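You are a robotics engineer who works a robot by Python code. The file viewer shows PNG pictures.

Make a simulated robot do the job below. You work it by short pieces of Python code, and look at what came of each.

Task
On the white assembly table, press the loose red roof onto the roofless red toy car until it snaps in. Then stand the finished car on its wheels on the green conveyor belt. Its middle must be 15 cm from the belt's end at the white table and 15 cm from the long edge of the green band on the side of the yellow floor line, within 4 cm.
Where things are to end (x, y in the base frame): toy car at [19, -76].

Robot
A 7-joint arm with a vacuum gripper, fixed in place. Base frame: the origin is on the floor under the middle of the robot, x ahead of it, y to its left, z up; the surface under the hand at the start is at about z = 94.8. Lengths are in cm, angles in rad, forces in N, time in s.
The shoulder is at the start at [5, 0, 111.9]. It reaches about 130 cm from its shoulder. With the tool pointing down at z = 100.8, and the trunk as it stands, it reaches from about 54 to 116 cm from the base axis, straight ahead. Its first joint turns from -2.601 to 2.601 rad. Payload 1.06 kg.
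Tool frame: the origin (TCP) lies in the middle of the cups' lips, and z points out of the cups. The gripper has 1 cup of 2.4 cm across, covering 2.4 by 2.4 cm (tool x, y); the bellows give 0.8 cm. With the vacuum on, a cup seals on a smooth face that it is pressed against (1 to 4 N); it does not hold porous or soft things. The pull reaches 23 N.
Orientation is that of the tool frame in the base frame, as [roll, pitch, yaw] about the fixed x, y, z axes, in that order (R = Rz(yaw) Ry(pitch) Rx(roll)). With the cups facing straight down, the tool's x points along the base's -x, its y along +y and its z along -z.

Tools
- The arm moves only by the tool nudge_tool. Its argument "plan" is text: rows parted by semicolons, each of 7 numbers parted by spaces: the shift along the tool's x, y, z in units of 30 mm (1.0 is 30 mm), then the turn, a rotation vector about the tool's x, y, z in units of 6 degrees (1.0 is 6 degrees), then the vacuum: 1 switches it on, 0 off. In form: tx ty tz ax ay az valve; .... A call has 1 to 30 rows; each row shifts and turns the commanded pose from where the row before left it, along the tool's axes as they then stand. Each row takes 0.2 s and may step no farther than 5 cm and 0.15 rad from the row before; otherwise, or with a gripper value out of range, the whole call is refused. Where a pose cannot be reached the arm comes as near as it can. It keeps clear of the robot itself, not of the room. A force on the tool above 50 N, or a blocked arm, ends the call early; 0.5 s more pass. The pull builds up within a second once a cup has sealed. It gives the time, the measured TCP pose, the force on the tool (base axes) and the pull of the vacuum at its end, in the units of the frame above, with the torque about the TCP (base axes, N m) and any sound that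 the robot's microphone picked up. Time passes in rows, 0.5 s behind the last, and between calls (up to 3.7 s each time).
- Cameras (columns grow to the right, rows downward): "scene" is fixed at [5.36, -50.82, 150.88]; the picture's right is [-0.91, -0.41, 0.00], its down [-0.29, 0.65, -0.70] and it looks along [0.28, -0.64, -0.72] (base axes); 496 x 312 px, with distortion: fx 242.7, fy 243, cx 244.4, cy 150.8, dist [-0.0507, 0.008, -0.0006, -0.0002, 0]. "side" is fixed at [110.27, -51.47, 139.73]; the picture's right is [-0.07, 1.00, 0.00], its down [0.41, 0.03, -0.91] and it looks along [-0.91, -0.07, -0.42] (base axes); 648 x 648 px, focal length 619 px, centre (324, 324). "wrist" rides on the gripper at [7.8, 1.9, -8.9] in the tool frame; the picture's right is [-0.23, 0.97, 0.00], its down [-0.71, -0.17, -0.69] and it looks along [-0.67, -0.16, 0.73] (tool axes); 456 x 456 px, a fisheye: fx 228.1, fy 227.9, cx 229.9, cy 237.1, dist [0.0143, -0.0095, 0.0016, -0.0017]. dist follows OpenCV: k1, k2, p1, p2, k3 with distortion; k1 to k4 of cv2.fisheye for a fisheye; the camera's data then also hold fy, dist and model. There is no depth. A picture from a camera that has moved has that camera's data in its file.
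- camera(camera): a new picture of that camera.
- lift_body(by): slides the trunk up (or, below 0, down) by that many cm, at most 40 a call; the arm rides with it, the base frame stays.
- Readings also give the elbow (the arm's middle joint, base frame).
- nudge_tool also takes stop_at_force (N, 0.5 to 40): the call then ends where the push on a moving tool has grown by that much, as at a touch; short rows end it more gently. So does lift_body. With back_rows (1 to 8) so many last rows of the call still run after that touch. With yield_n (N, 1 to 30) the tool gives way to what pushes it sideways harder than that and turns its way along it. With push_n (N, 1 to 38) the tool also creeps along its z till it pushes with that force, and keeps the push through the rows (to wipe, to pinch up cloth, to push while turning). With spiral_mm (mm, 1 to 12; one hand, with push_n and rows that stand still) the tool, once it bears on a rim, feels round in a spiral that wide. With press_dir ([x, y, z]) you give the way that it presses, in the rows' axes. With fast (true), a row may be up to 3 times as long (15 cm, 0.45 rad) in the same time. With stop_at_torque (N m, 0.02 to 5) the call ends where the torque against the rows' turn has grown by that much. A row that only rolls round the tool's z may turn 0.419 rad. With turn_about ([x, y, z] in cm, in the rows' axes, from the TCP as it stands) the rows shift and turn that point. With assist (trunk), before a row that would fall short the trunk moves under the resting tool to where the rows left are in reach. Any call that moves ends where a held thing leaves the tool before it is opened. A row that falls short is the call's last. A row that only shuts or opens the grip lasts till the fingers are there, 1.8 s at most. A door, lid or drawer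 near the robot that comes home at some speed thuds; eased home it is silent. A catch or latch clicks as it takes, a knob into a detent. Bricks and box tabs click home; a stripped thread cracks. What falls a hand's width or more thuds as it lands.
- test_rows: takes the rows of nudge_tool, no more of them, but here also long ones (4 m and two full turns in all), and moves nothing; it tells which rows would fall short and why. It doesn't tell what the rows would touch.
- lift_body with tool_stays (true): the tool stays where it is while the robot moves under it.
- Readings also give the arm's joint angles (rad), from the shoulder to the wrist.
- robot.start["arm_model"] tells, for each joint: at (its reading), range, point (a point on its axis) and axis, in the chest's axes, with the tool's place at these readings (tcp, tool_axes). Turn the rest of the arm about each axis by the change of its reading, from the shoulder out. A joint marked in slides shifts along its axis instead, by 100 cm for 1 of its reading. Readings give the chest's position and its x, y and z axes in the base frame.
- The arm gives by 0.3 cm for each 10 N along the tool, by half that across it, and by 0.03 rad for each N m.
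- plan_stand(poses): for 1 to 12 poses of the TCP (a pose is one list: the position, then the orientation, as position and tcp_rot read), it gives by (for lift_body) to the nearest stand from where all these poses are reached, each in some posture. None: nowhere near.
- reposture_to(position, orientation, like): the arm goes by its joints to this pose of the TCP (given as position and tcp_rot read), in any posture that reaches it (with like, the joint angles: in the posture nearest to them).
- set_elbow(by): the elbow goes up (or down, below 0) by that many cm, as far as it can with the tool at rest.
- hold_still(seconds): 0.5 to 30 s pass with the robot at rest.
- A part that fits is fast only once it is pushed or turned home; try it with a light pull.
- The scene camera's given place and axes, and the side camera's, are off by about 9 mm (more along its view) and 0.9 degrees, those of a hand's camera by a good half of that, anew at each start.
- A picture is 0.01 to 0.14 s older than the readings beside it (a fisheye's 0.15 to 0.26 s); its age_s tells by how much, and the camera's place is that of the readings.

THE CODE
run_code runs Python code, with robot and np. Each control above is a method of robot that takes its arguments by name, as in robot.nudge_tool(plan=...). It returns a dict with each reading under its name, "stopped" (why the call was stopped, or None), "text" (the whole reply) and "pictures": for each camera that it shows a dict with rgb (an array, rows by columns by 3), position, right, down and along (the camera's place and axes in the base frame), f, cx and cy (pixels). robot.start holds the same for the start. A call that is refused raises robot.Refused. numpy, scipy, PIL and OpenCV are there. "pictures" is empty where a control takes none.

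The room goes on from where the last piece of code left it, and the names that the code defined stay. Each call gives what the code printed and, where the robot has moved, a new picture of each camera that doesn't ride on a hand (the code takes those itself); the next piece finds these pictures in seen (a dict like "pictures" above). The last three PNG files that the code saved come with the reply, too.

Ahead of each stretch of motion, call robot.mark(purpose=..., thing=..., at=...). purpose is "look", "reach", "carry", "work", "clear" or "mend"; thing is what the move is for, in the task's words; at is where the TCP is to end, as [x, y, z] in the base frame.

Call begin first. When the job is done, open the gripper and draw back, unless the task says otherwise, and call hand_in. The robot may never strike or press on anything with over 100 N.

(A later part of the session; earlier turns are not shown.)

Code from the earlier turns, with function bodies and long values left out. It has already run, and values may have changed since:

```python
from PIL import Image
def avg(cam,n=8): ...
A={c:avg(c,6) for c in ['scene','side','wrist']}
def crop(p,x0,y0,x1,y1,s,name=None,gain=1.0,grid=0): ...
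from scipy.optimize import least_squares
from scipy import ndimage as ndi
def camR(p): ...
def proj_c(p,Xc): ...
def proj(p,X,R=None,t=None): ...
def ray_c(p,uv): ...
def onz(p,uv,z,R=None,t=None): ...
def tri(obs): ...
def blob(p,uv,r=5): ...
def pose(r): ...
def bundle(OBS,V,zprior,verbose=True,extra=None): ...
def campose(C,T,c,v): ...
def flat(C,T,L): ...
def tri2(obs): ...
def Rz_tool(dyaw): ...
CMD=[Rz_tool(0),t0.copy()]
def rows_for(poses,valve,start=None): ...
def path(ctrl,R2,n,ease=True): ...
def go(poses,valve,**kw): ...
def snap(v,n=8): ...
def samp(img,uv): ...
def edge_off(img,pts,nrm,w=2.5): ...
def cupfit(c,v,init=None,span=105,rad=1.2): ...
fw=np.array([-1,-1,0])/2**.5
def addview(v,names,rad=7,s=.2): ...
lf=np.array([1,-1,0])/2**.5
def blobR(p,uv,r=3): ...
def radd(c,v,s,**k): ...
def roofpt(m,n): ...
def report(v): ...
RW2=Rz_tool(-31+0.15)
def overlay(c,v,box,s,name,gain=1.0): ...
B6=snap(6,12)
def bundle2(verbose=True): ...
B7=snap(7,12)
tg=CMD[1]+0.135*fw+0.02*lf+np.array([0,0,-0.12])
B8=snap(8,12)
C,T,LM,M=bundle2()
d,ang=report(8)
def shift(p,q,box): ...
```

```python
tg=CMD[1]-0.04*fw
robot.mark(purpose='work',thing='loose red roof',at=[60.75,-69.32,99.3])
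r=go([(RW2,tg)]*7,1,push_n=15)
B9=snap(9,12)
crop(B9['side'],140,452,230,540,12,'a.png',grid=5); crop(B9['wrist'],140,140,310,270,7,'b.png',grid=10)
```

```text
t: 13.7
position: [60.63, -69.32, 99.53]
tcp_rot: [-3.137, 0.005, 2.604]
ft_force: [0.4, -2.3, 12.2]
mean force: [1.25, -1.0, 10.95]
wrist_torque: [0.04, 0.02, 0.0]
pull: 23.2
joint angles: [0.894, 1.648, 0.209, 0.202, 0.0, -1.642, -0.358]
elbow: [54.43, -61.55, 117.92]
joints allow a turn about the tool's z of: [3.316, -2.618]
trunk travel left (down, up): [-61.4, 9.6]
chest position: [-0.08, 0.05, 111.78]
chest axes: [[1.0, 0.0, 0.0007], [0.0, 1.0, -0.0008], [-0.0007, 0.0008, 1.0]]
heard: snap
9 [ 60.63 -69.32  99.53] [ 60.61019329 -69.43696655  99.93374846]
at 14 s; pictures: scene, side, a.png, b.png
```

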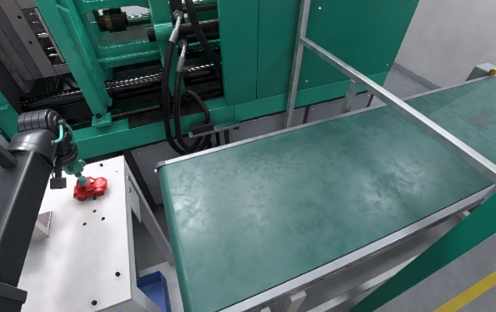

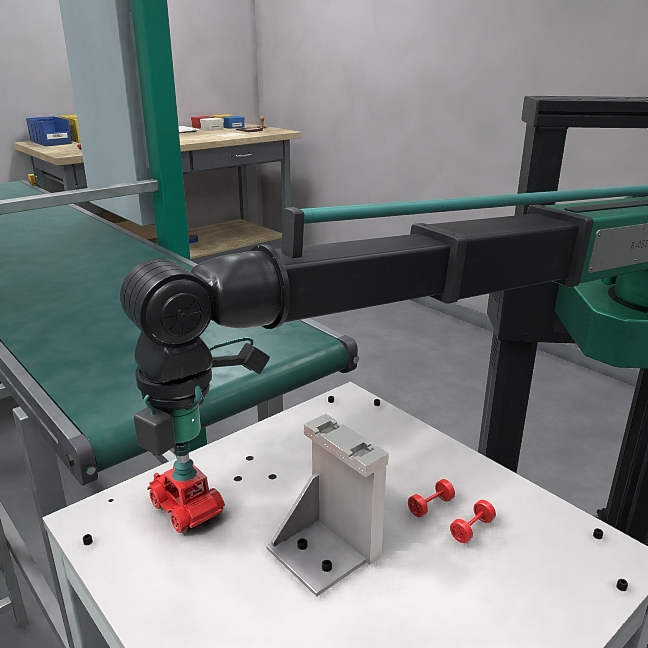

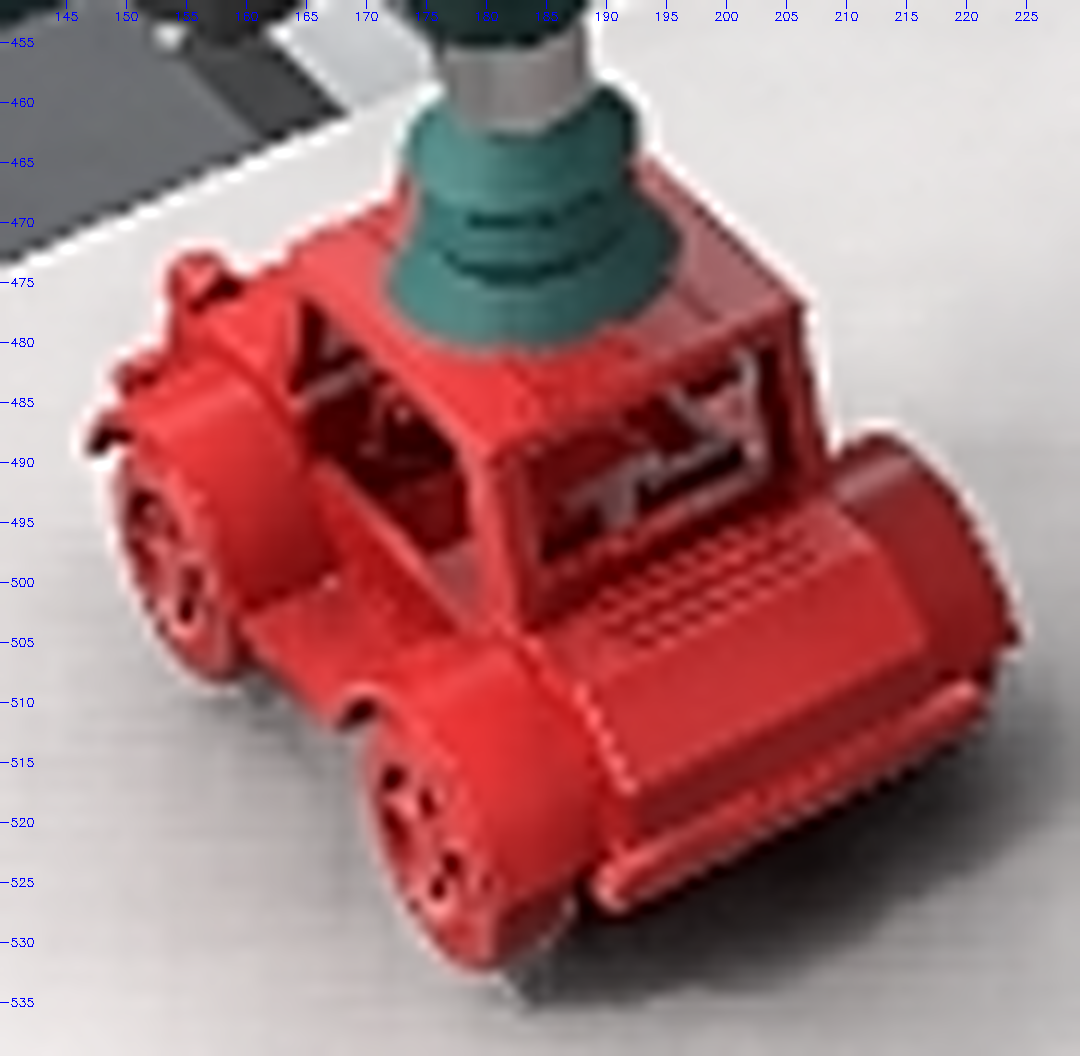

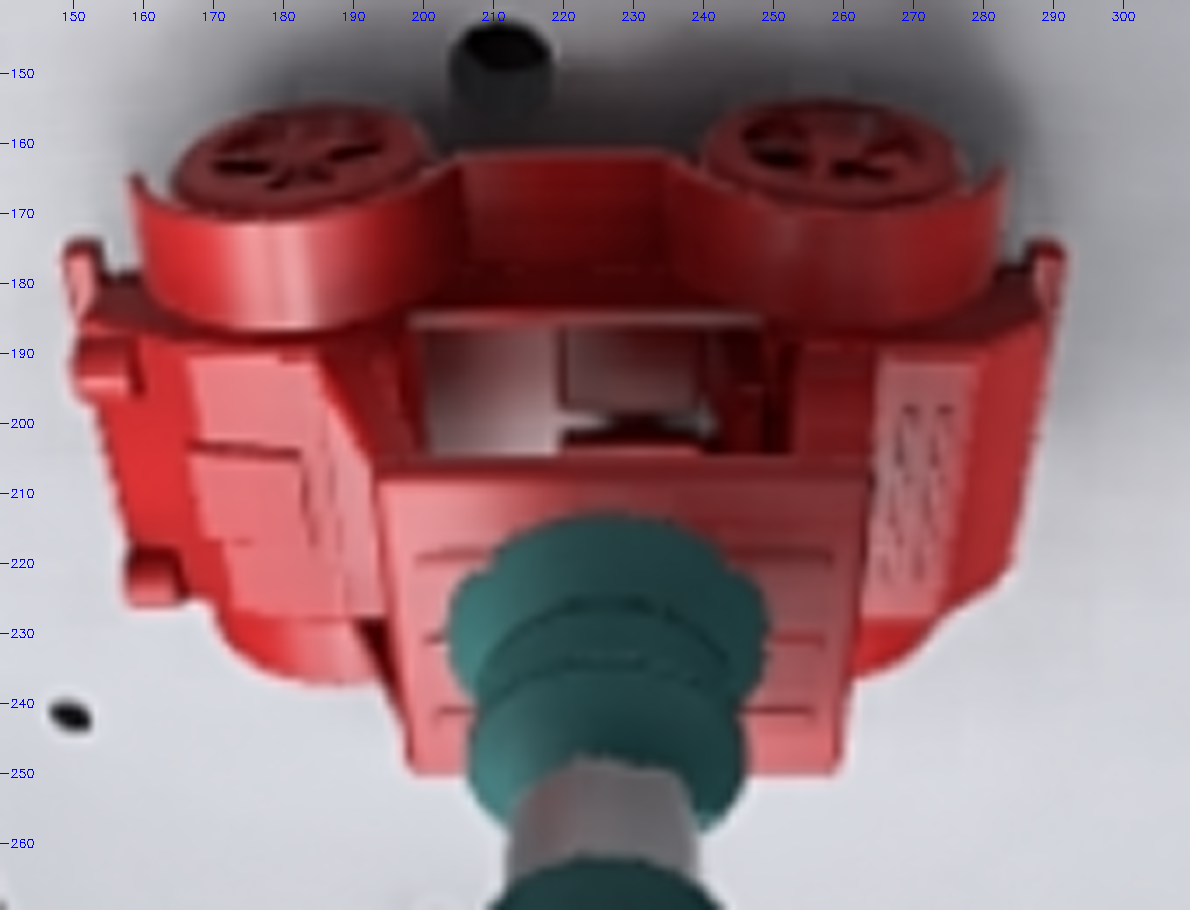

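```python
crop(A['scene'],140,140,400,312,5,'a.png',grid=20)
crop(A['side'],170,240,380,420,6,'b.png',grid=20)
for z in (94,94.8,95.6):
    print('z',z)
    for c,uvs in [('scene',[(217,311),(300,275),(400,230)]),('side',[(259.5,300),(338,337.5)]),('scene',[(166,165),(280,131.5)]),('side',[(82,433),(1,339)])]:
        X=np.array([onz(A[c],uv,z,*C[c]) for uv in uvs]); print(c,np.round(X[:,:2],1).tolist(),'lf',np.round(X@lf,1),'fw',np.round(X@fw,1))
print('target lf,fw',np.array([19,-76,0])@lf,np.array([19,-76,0])@fw)
X,_=tri2([('side',0,(90,469)),('scene',0,(155.5,170.3)),('wrist',0,(146,192)),('wrist',14,(92,181))]); print(X,_,X@fw,X@lf)
for uv in [(159.5,180),(171,245),(184.3,310)]:
    X=onz(A['scene'],uv,92.2,*C['scene']); print('end',X@fw,X@lf)
```

```text
z 94
scene [[14.6, -58.9], [1.2, -72.4], [-19.4, -92.9]] lf [52.  52.1 52. ] fw [31.3 50.3 79.4]
side [[0.1, -72.3], [15.6, -56.0]] lf [51.2 50.6] fw [51.1 28.6]
scene [[48.0, -87.0], [20.5, -116.8]] lf [95.5 97.1] fw [27.6 68.1]
side [[46.6, -87.4], [20.9, -113.1]] lf [94.8 94.7] fw [28.8 65.2]
z 94.8
scene [[14.5, -58.8], [1.3, -72.1], [-19.1, -92.3]] lf [51.8 51.9 51.8] fw [31.3 50.1 78.7]
side [[2.0, -72.0], [17.2, -56.0]] lf [52.3 51.8] fw [49.5 27.4]
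scene [[47.4, -86.5], [20.3, -115.9]] lf [94.7 96.3] fw [27.7 67.6]
side [[47.7, -86.8], [22.5, -112.0]] lf [95.1 95.1] fw [27.6 63.3]
z 95.6
scene [[14.4, -58.7], [1.3, -71.8], [-18.7, -91.7]] lf [51.6 51.7 51.6] fw [31.3 49.8 78.1]
side [[3.9, -71.6], [18.9, -55.9]] lf [53.4 52.9] fw [47.9 26.2]
scene [[46.8, -86.0], [20.0, -115.0]] lf [93.9 95.5] fw [27.7 67.1]
side [[48.8, -86.1], [24.0, -110.9]] lf [95.4 95.4] fw [26.4 61.4]
target lf,fw 67.175144212722 40.30508652763321
[ 51.16 -84.79  92.  ] [array([-0.8, -0.3]), array([-0.4,  0.6]), array([ 0.3, -1.1]), array([-0.5,  2.2])] 23.780001051303596 96.13116690231114
end 24.669486780546183 91.74413320449538
end 24.670717587383038 70.01359954207952
end 24.903539390879274 54.93303373747352
at 14 s; pictures: a.png, b.png
```

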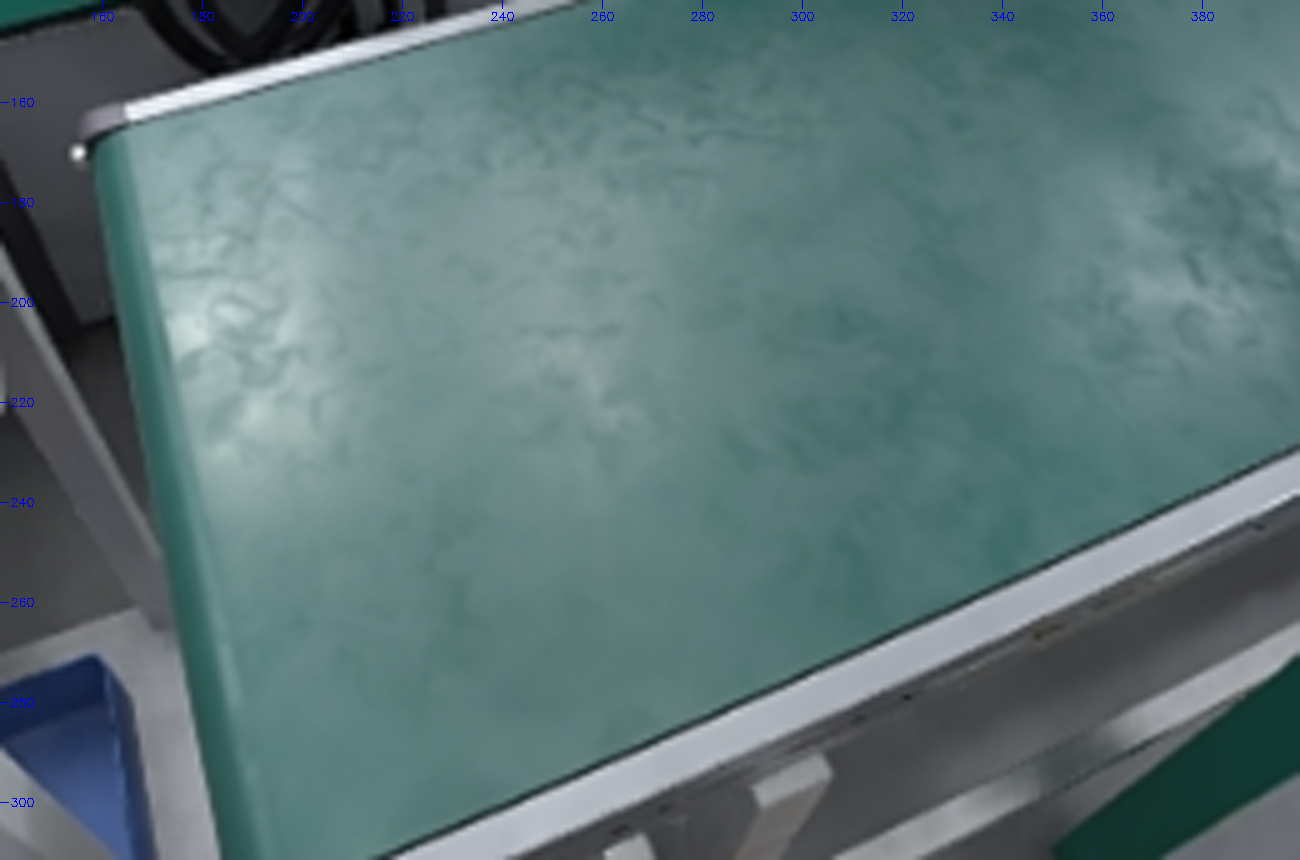

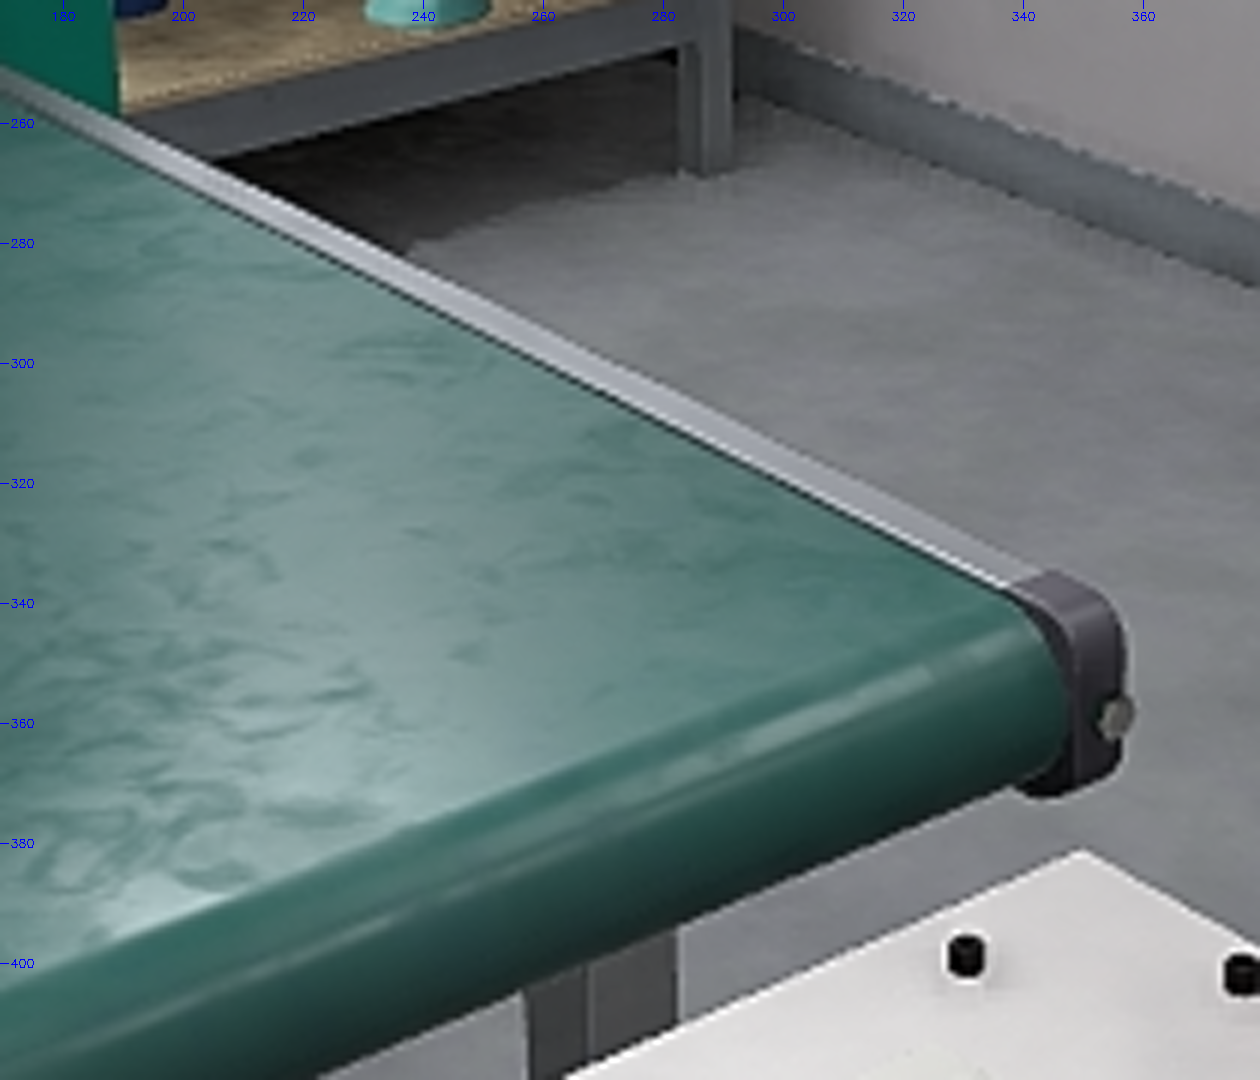

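```python
CMD[1][2]=99.2
robot.mark(purpose='carry',thing='finished red toy car',at=[60.6,-69.4,102.5])
r=go(path([CMD[1]+[0,0,3.3]],RW2,5),1)
B10=snap(20,4)
crop(B10['side'],130,410,240,540,8,'a.png',grid=10); crop(B10['wrist'],140,140,310,270,6,'b.png',grid=10)
```

```text
t: 15.0
position: [60.74, -69.43, 102.13]
tcp_rot: [-3.139, 0.004, 2.604]
ft_force: [-1.2, 0.3, 0.1]
wrist_torque: [0.01, -0.02, -0.02]
pull: 23.1
joint angles: [0.895, 1.677, 0.211, 0.204, -0.002, -1.674, -0.358]
elbow: [54.45, -61.65, 120.26]
joints allow a turn about the tool's z of: [3.316, -2.618]
trunk travel left (down, up): [-61.4, 9.6]
chest position: [0.1, 0.05, 111.91]
chest axes: [[1.0, 0.0, 0.0001], [0.0, 1.0, 0.0], [-0.0001, 0.0, 1.0]]
20 [ 60.74 -69.43 102.13] [ 60.61019329 -69.43696655 102.5       ]
at 15 s; pictures: scene, side, a.png, b.png
```

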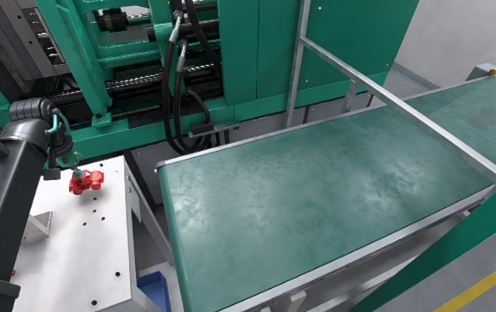

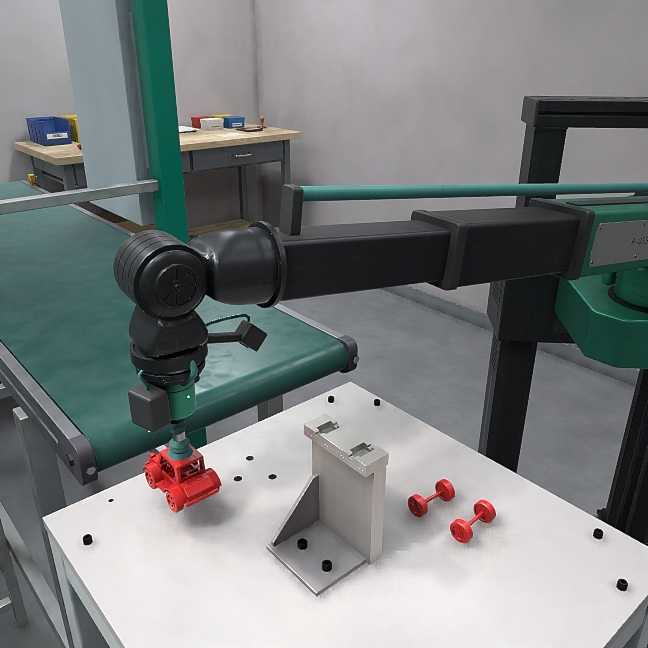

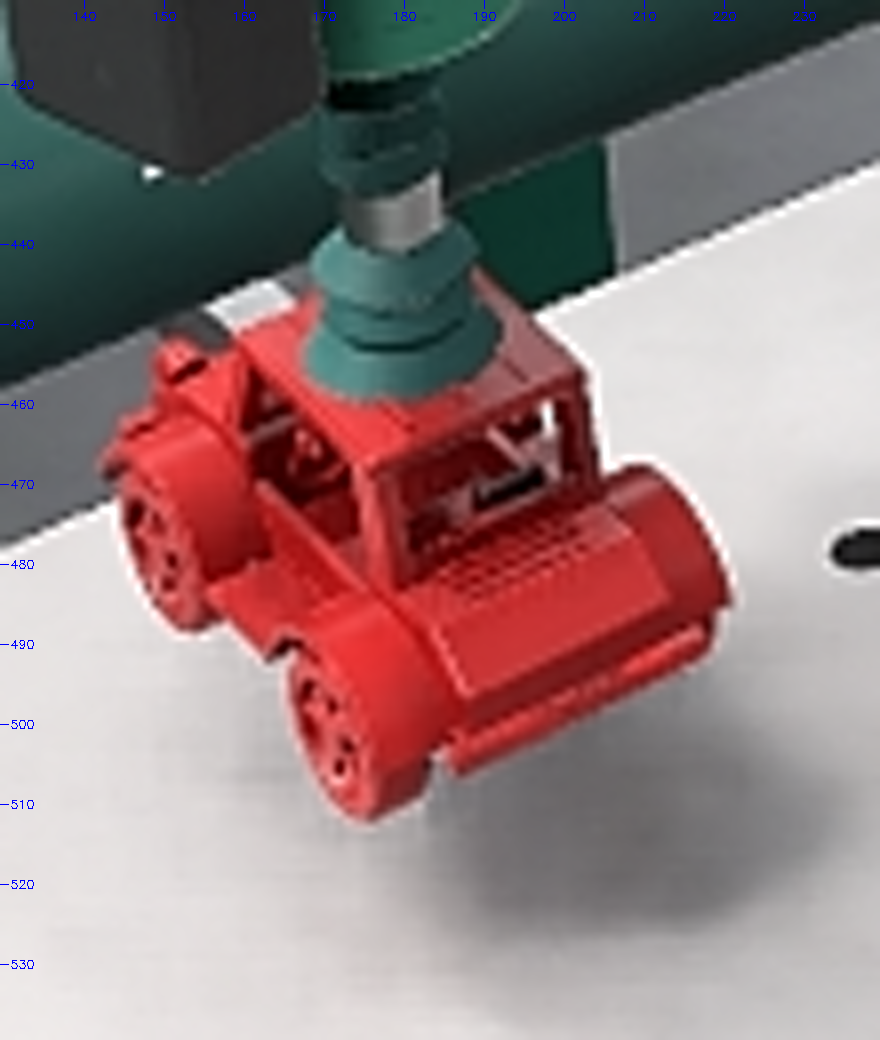

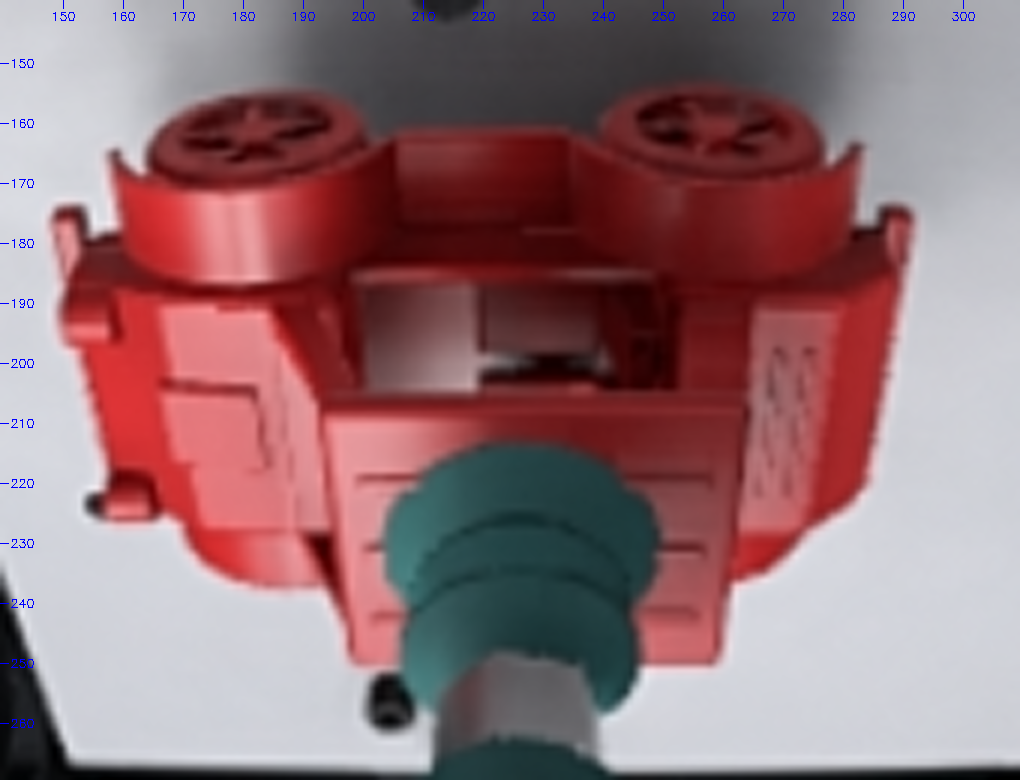

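```python
CMD[1][2]=102.15
robot.mark(purpose='carry',thing='finished red toy car',at=[19.3,-75.6,99.5])
ps=path([[56,-70,107.5],[19.3,-75.6,110],[19.3,-75.6,100.6]],RW2,18)
print(robot.test_rows(plan=rows_for(ps,1))['text'])
r=go(ps,1)
if not r['stopped'] and r['pull']>15:
    r=go([(RW2,[19.3,-75.6,z]) for z in (100.25,100.0,99.8,99.65,99.5,99.35,99.2,99.05,98.9,98.75,98.6)],1,stop_at_force=2.0)
B11=snap(21,4)
crop(B11['side'],160,220,280,350,8,'a.png',grid=10); crop(B11['wrist'],0,0,456,456,2,'b.png',grid=20)
```

```text
every row is in reach
t: 19.1
position: [19.43, -75.61, 100.75]
tcp_rot: [-3.139, 0.004, 2.604]
ft_force: [-0.4, 0.2, 0.1]
wrist_torque: [-0.01, -0.03, 0.02]
pull: 23.5
joint angles: [1.382, 1.676, 0.15, 0.143, 0.0, -1.672, -0.845]
elbow: [17.53, -65.6, 119.26]
joints allow a turn about the tool's z of: [3.84, -2.094]
trunk travel left (down, up): [-61.4, 9.6]
chest position: [0.1, 0.06, 111.91]
chest axes: [[1.0, 0.0, 0.0001], [0.0, 1.0, -0.0001], [-0.0001, 0.0001, 1.0]]
t: 21.2
position: [19.5, -75.44, 99.43]
tcp_rot: [-3.139, 0.004, 2.604]
ft_force: [-0.2, -0.5, 0.7]
wrist_torque: [-0.02, 0.0, 0.02]
pull: 23.1
joint angles: [1.382, 1.66, 0.148, 0.143, 0.002, -1.656, -0.845]
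elbow: [17.58, -65.49, 118.0]
joints allow a turn about the tool's z of: [3.84, -2.094]
trunk travel left (down, up): [-61.4, 9.6]
chest position: [0.1, 0.06, 111.91]
chest axes: [[1.0, 0.0, 0.0001], [0.0, 1.0, -0.0001], [-0.0001, 0.0001, 1.0]]
stopped in row 8: the force on the tool changed by as much as was asked; the commanded pose now lies on the row's line, as far along as the tool got
21 [ 19.5  -75.44  99.43] [ 19.3 -75.6 100.6]
at 21 s; pictures: scene, side, a.png, b.png
```

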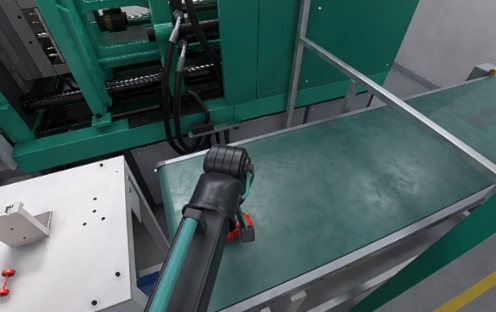

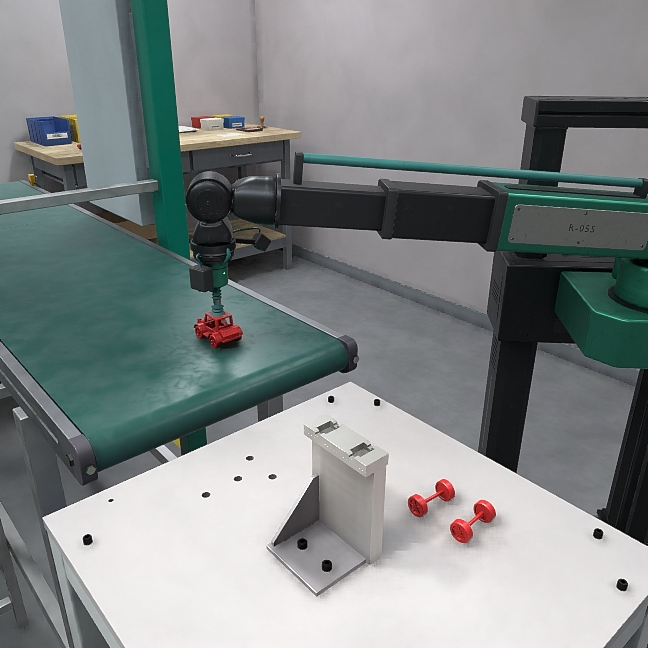

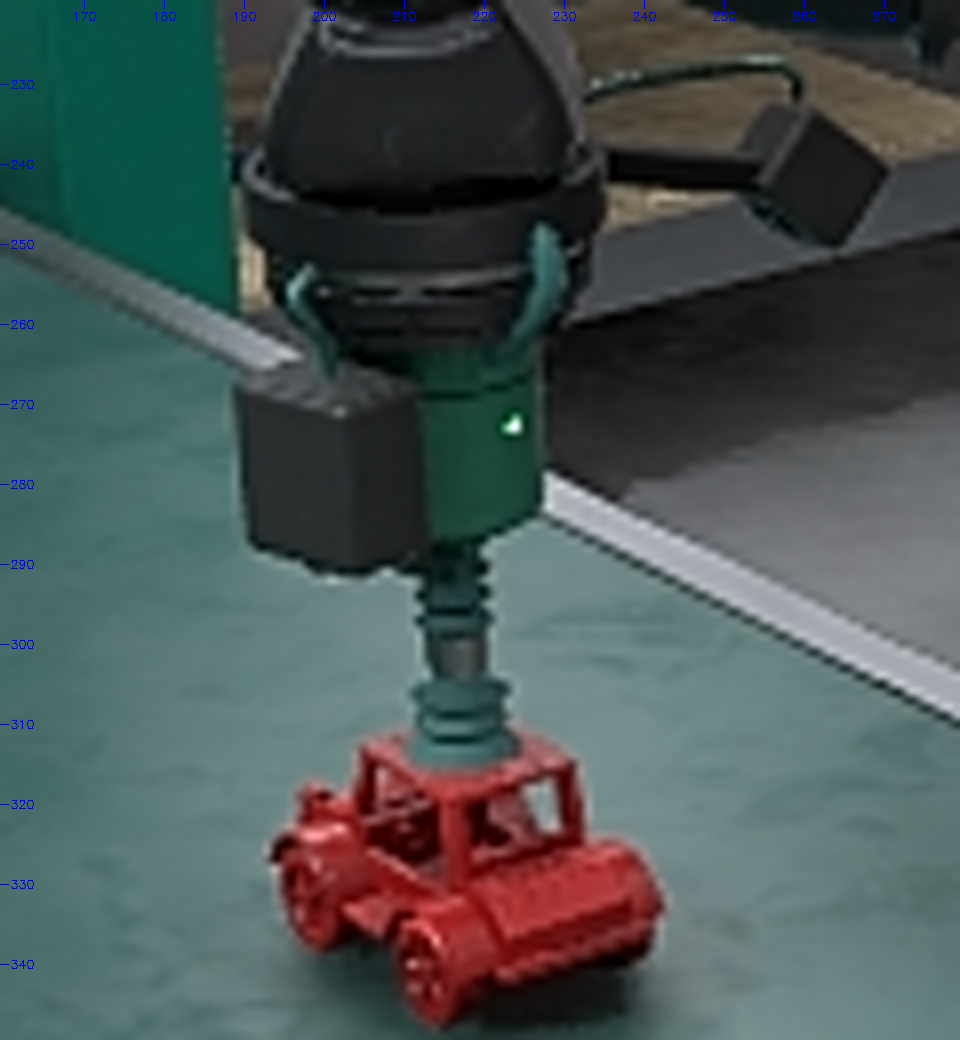

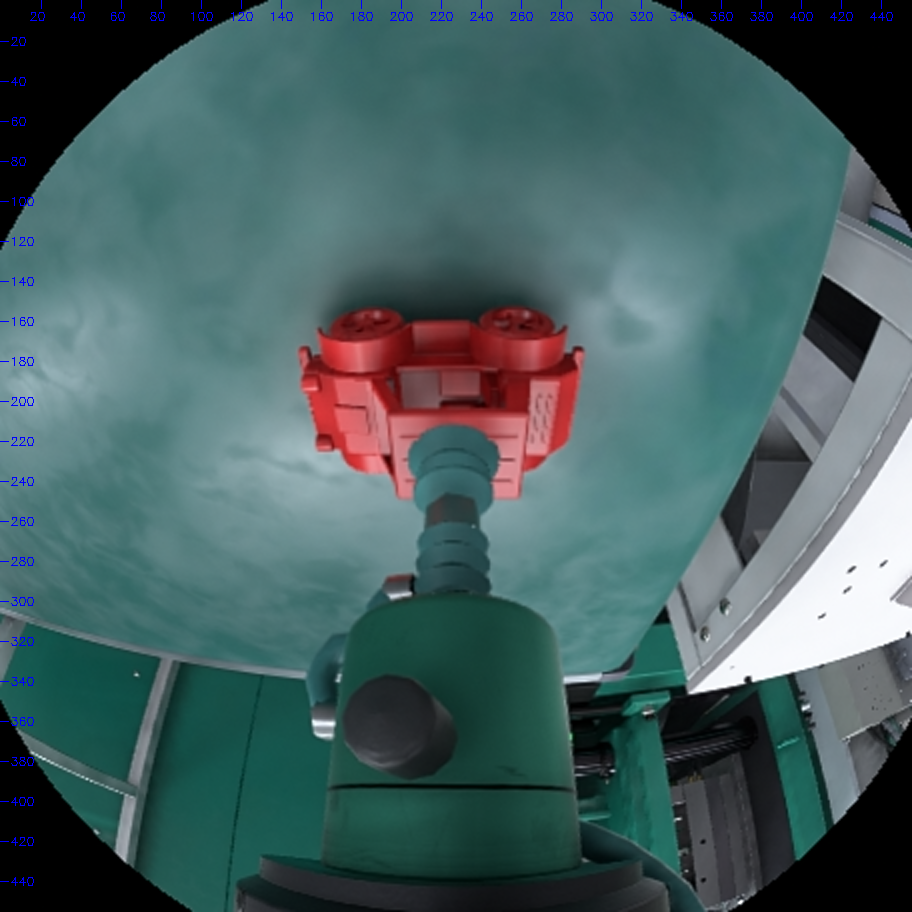

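```python
CMD[1][2]=99.4
robot.mark(purpose='clear',thing='finished red toy car',at=[19.4,-75.5,115.0])
ps=[(RW2,CMD[1].copy())]*4+[(RW2,CMD[1]+[0,0,h]) for h in (0.25,0.8,2,4,6.8,9.8,12.5,14.5,15.6)]
r=go(ps,0)
B12=snap(22,6)
crop(B12['side'],180,295,255,360,14,'a.png',grid=10); crop(B12['wrist'],0,0,456,456,2,'b.png',grid=20); crop(B12['scene'],190,180,290,270,9,'c.png',grid=10)
```

```text
t: 24.7
position: [19.57, -75.52, 114.82]
tcp_rot: [-3.139, 0.004, 2.604]
ft_force: [0.8, 0.1, -0.1]
wrist_torque: [-0.01, 0.01, -0.01]
pull: 0.0
joint angles: [1.381, 1.854, 0.162, 0.157, 0.002, -1.85, -0.843]
elbow: [17.52, -66.32, 131.19]
joints allow a turn about the tool's z of: [3.84, -2.094]
trunk travel left (down, up): [-61.4, 9.6]
chest position: [0.11, 0.03, 111.91]
chest axes: [[1.0, 0.0, 0.0], [0.0, 1.0, 0.0002], [0.0, -0.0002, 1.0]]
22 [ 19.57 -75.52 114.82] [ 19.3 -75.6 115. ]
at 25 s; pictures: scene, side, a.png, b.png, c.png
```

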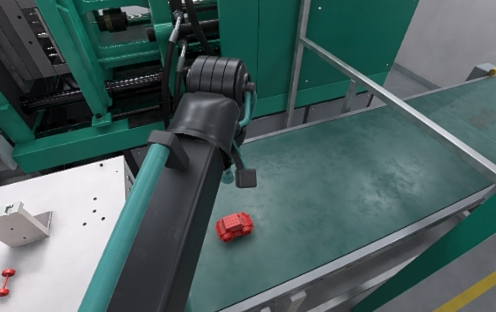

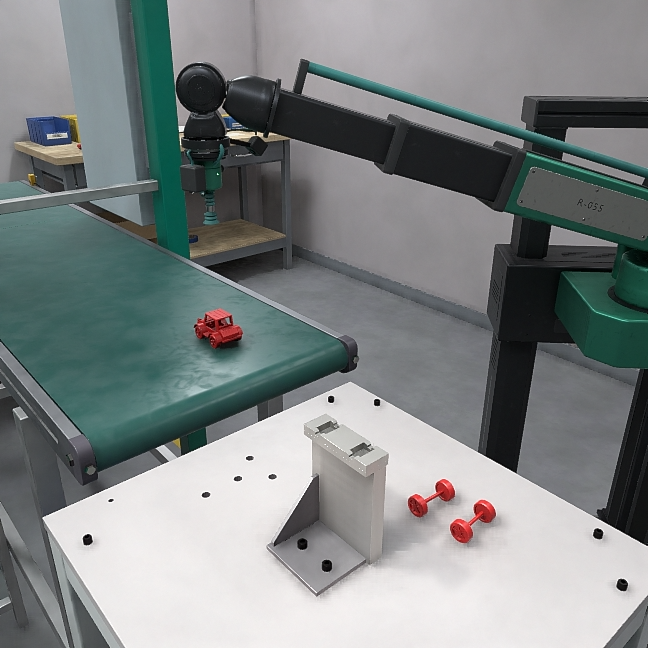

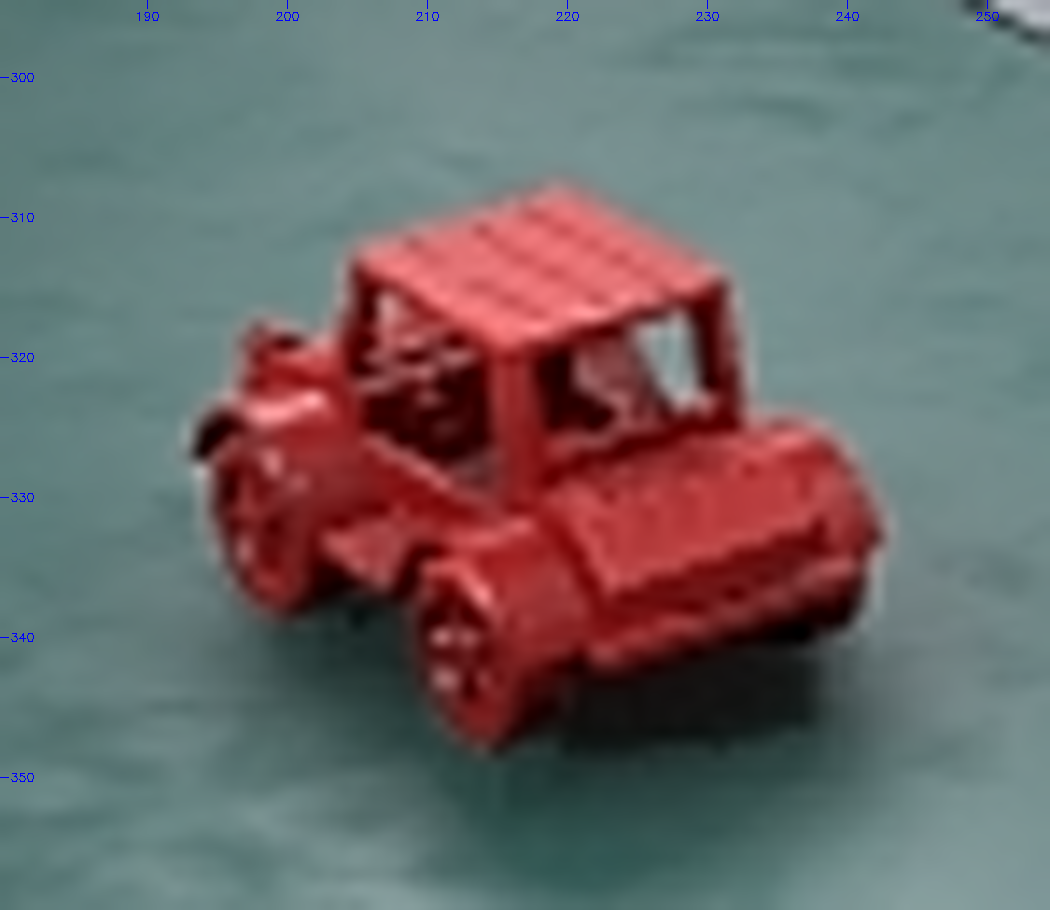

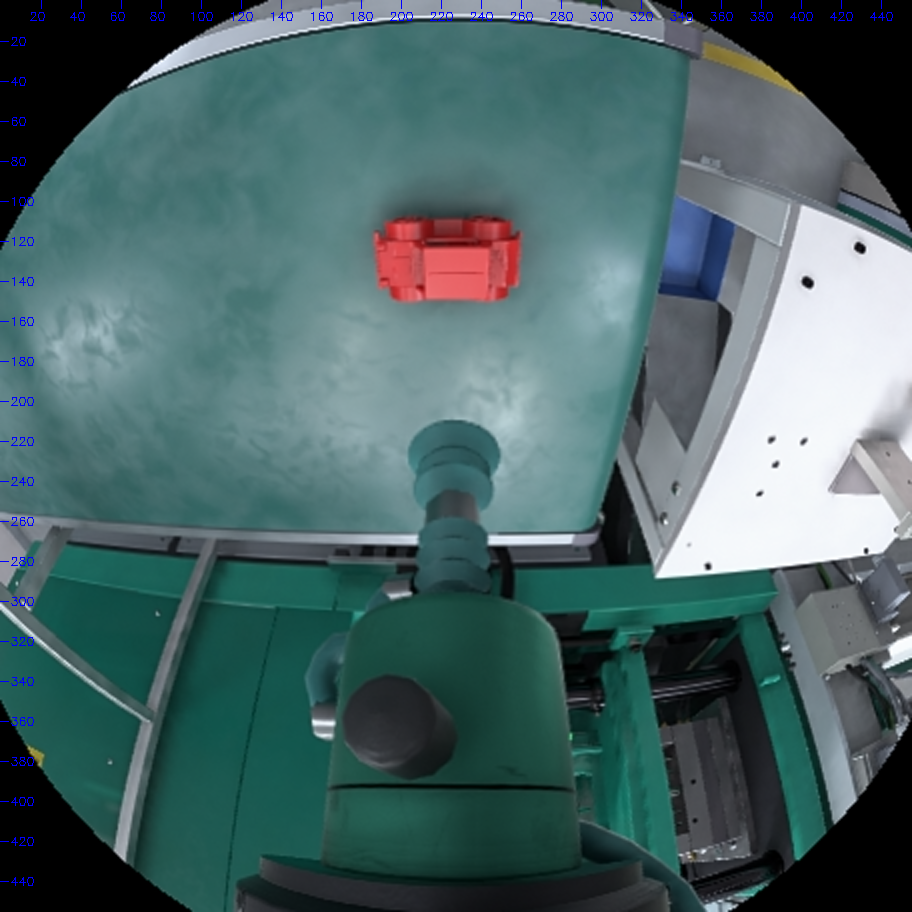

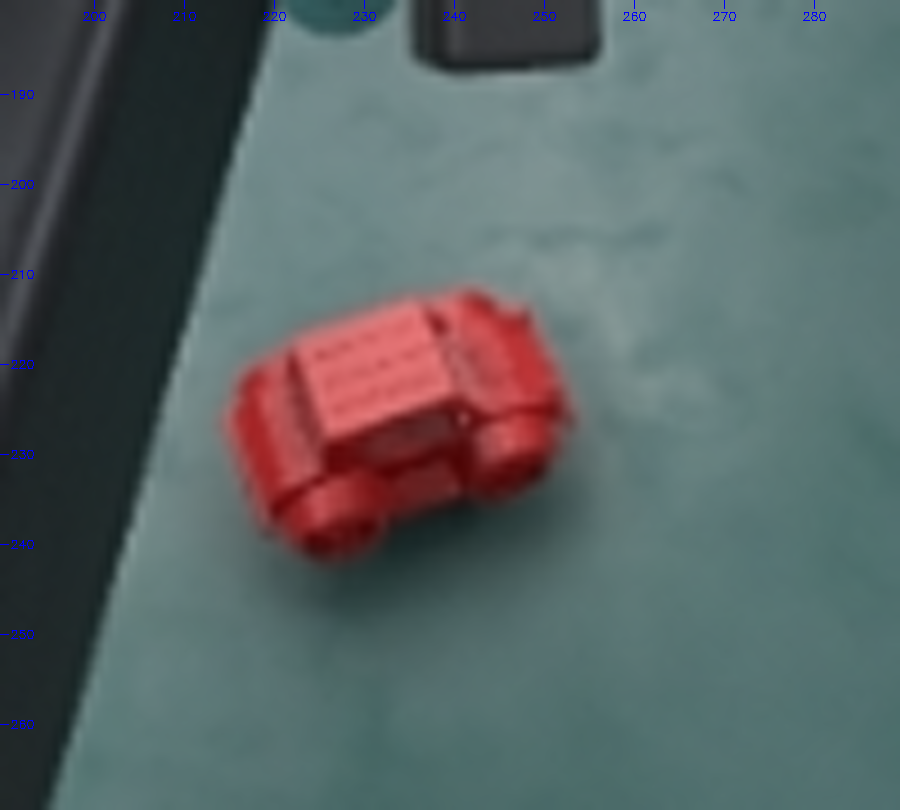

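```python
X,e=tri2([('side',0,(217.8,313.5)),('scene',0,(231.2,220.7))]); mid=X+0.55*fw
print('roof top',X,e,'car middle',mid,'from end',mid@fw-24.8,'from edge',mid@lf-51.9)
now=avg('side',2)
print('car shift since set down (px)',shift(B11['side'],now,(192,322,245,350)))
print('axles shift (px)',shift(A['side'],now,(400,475,500,548)))
```

```text
roof top [ 19.42 -75.63  99.43] [array([0.1, 0.1]), array([ 0. , -0.1])] car middle [ 19.03109127 -76.01890873  99.43      ] from end 15.496472170495824 from edge 15.310499551781326
car shift since set down (px) [-0.01  0.  ]
axles shift (px) [0. 0.]
at 25 s; pictures: none, as the robot has not moved
```

Request:
hand_in()

```text
Handed in.
```

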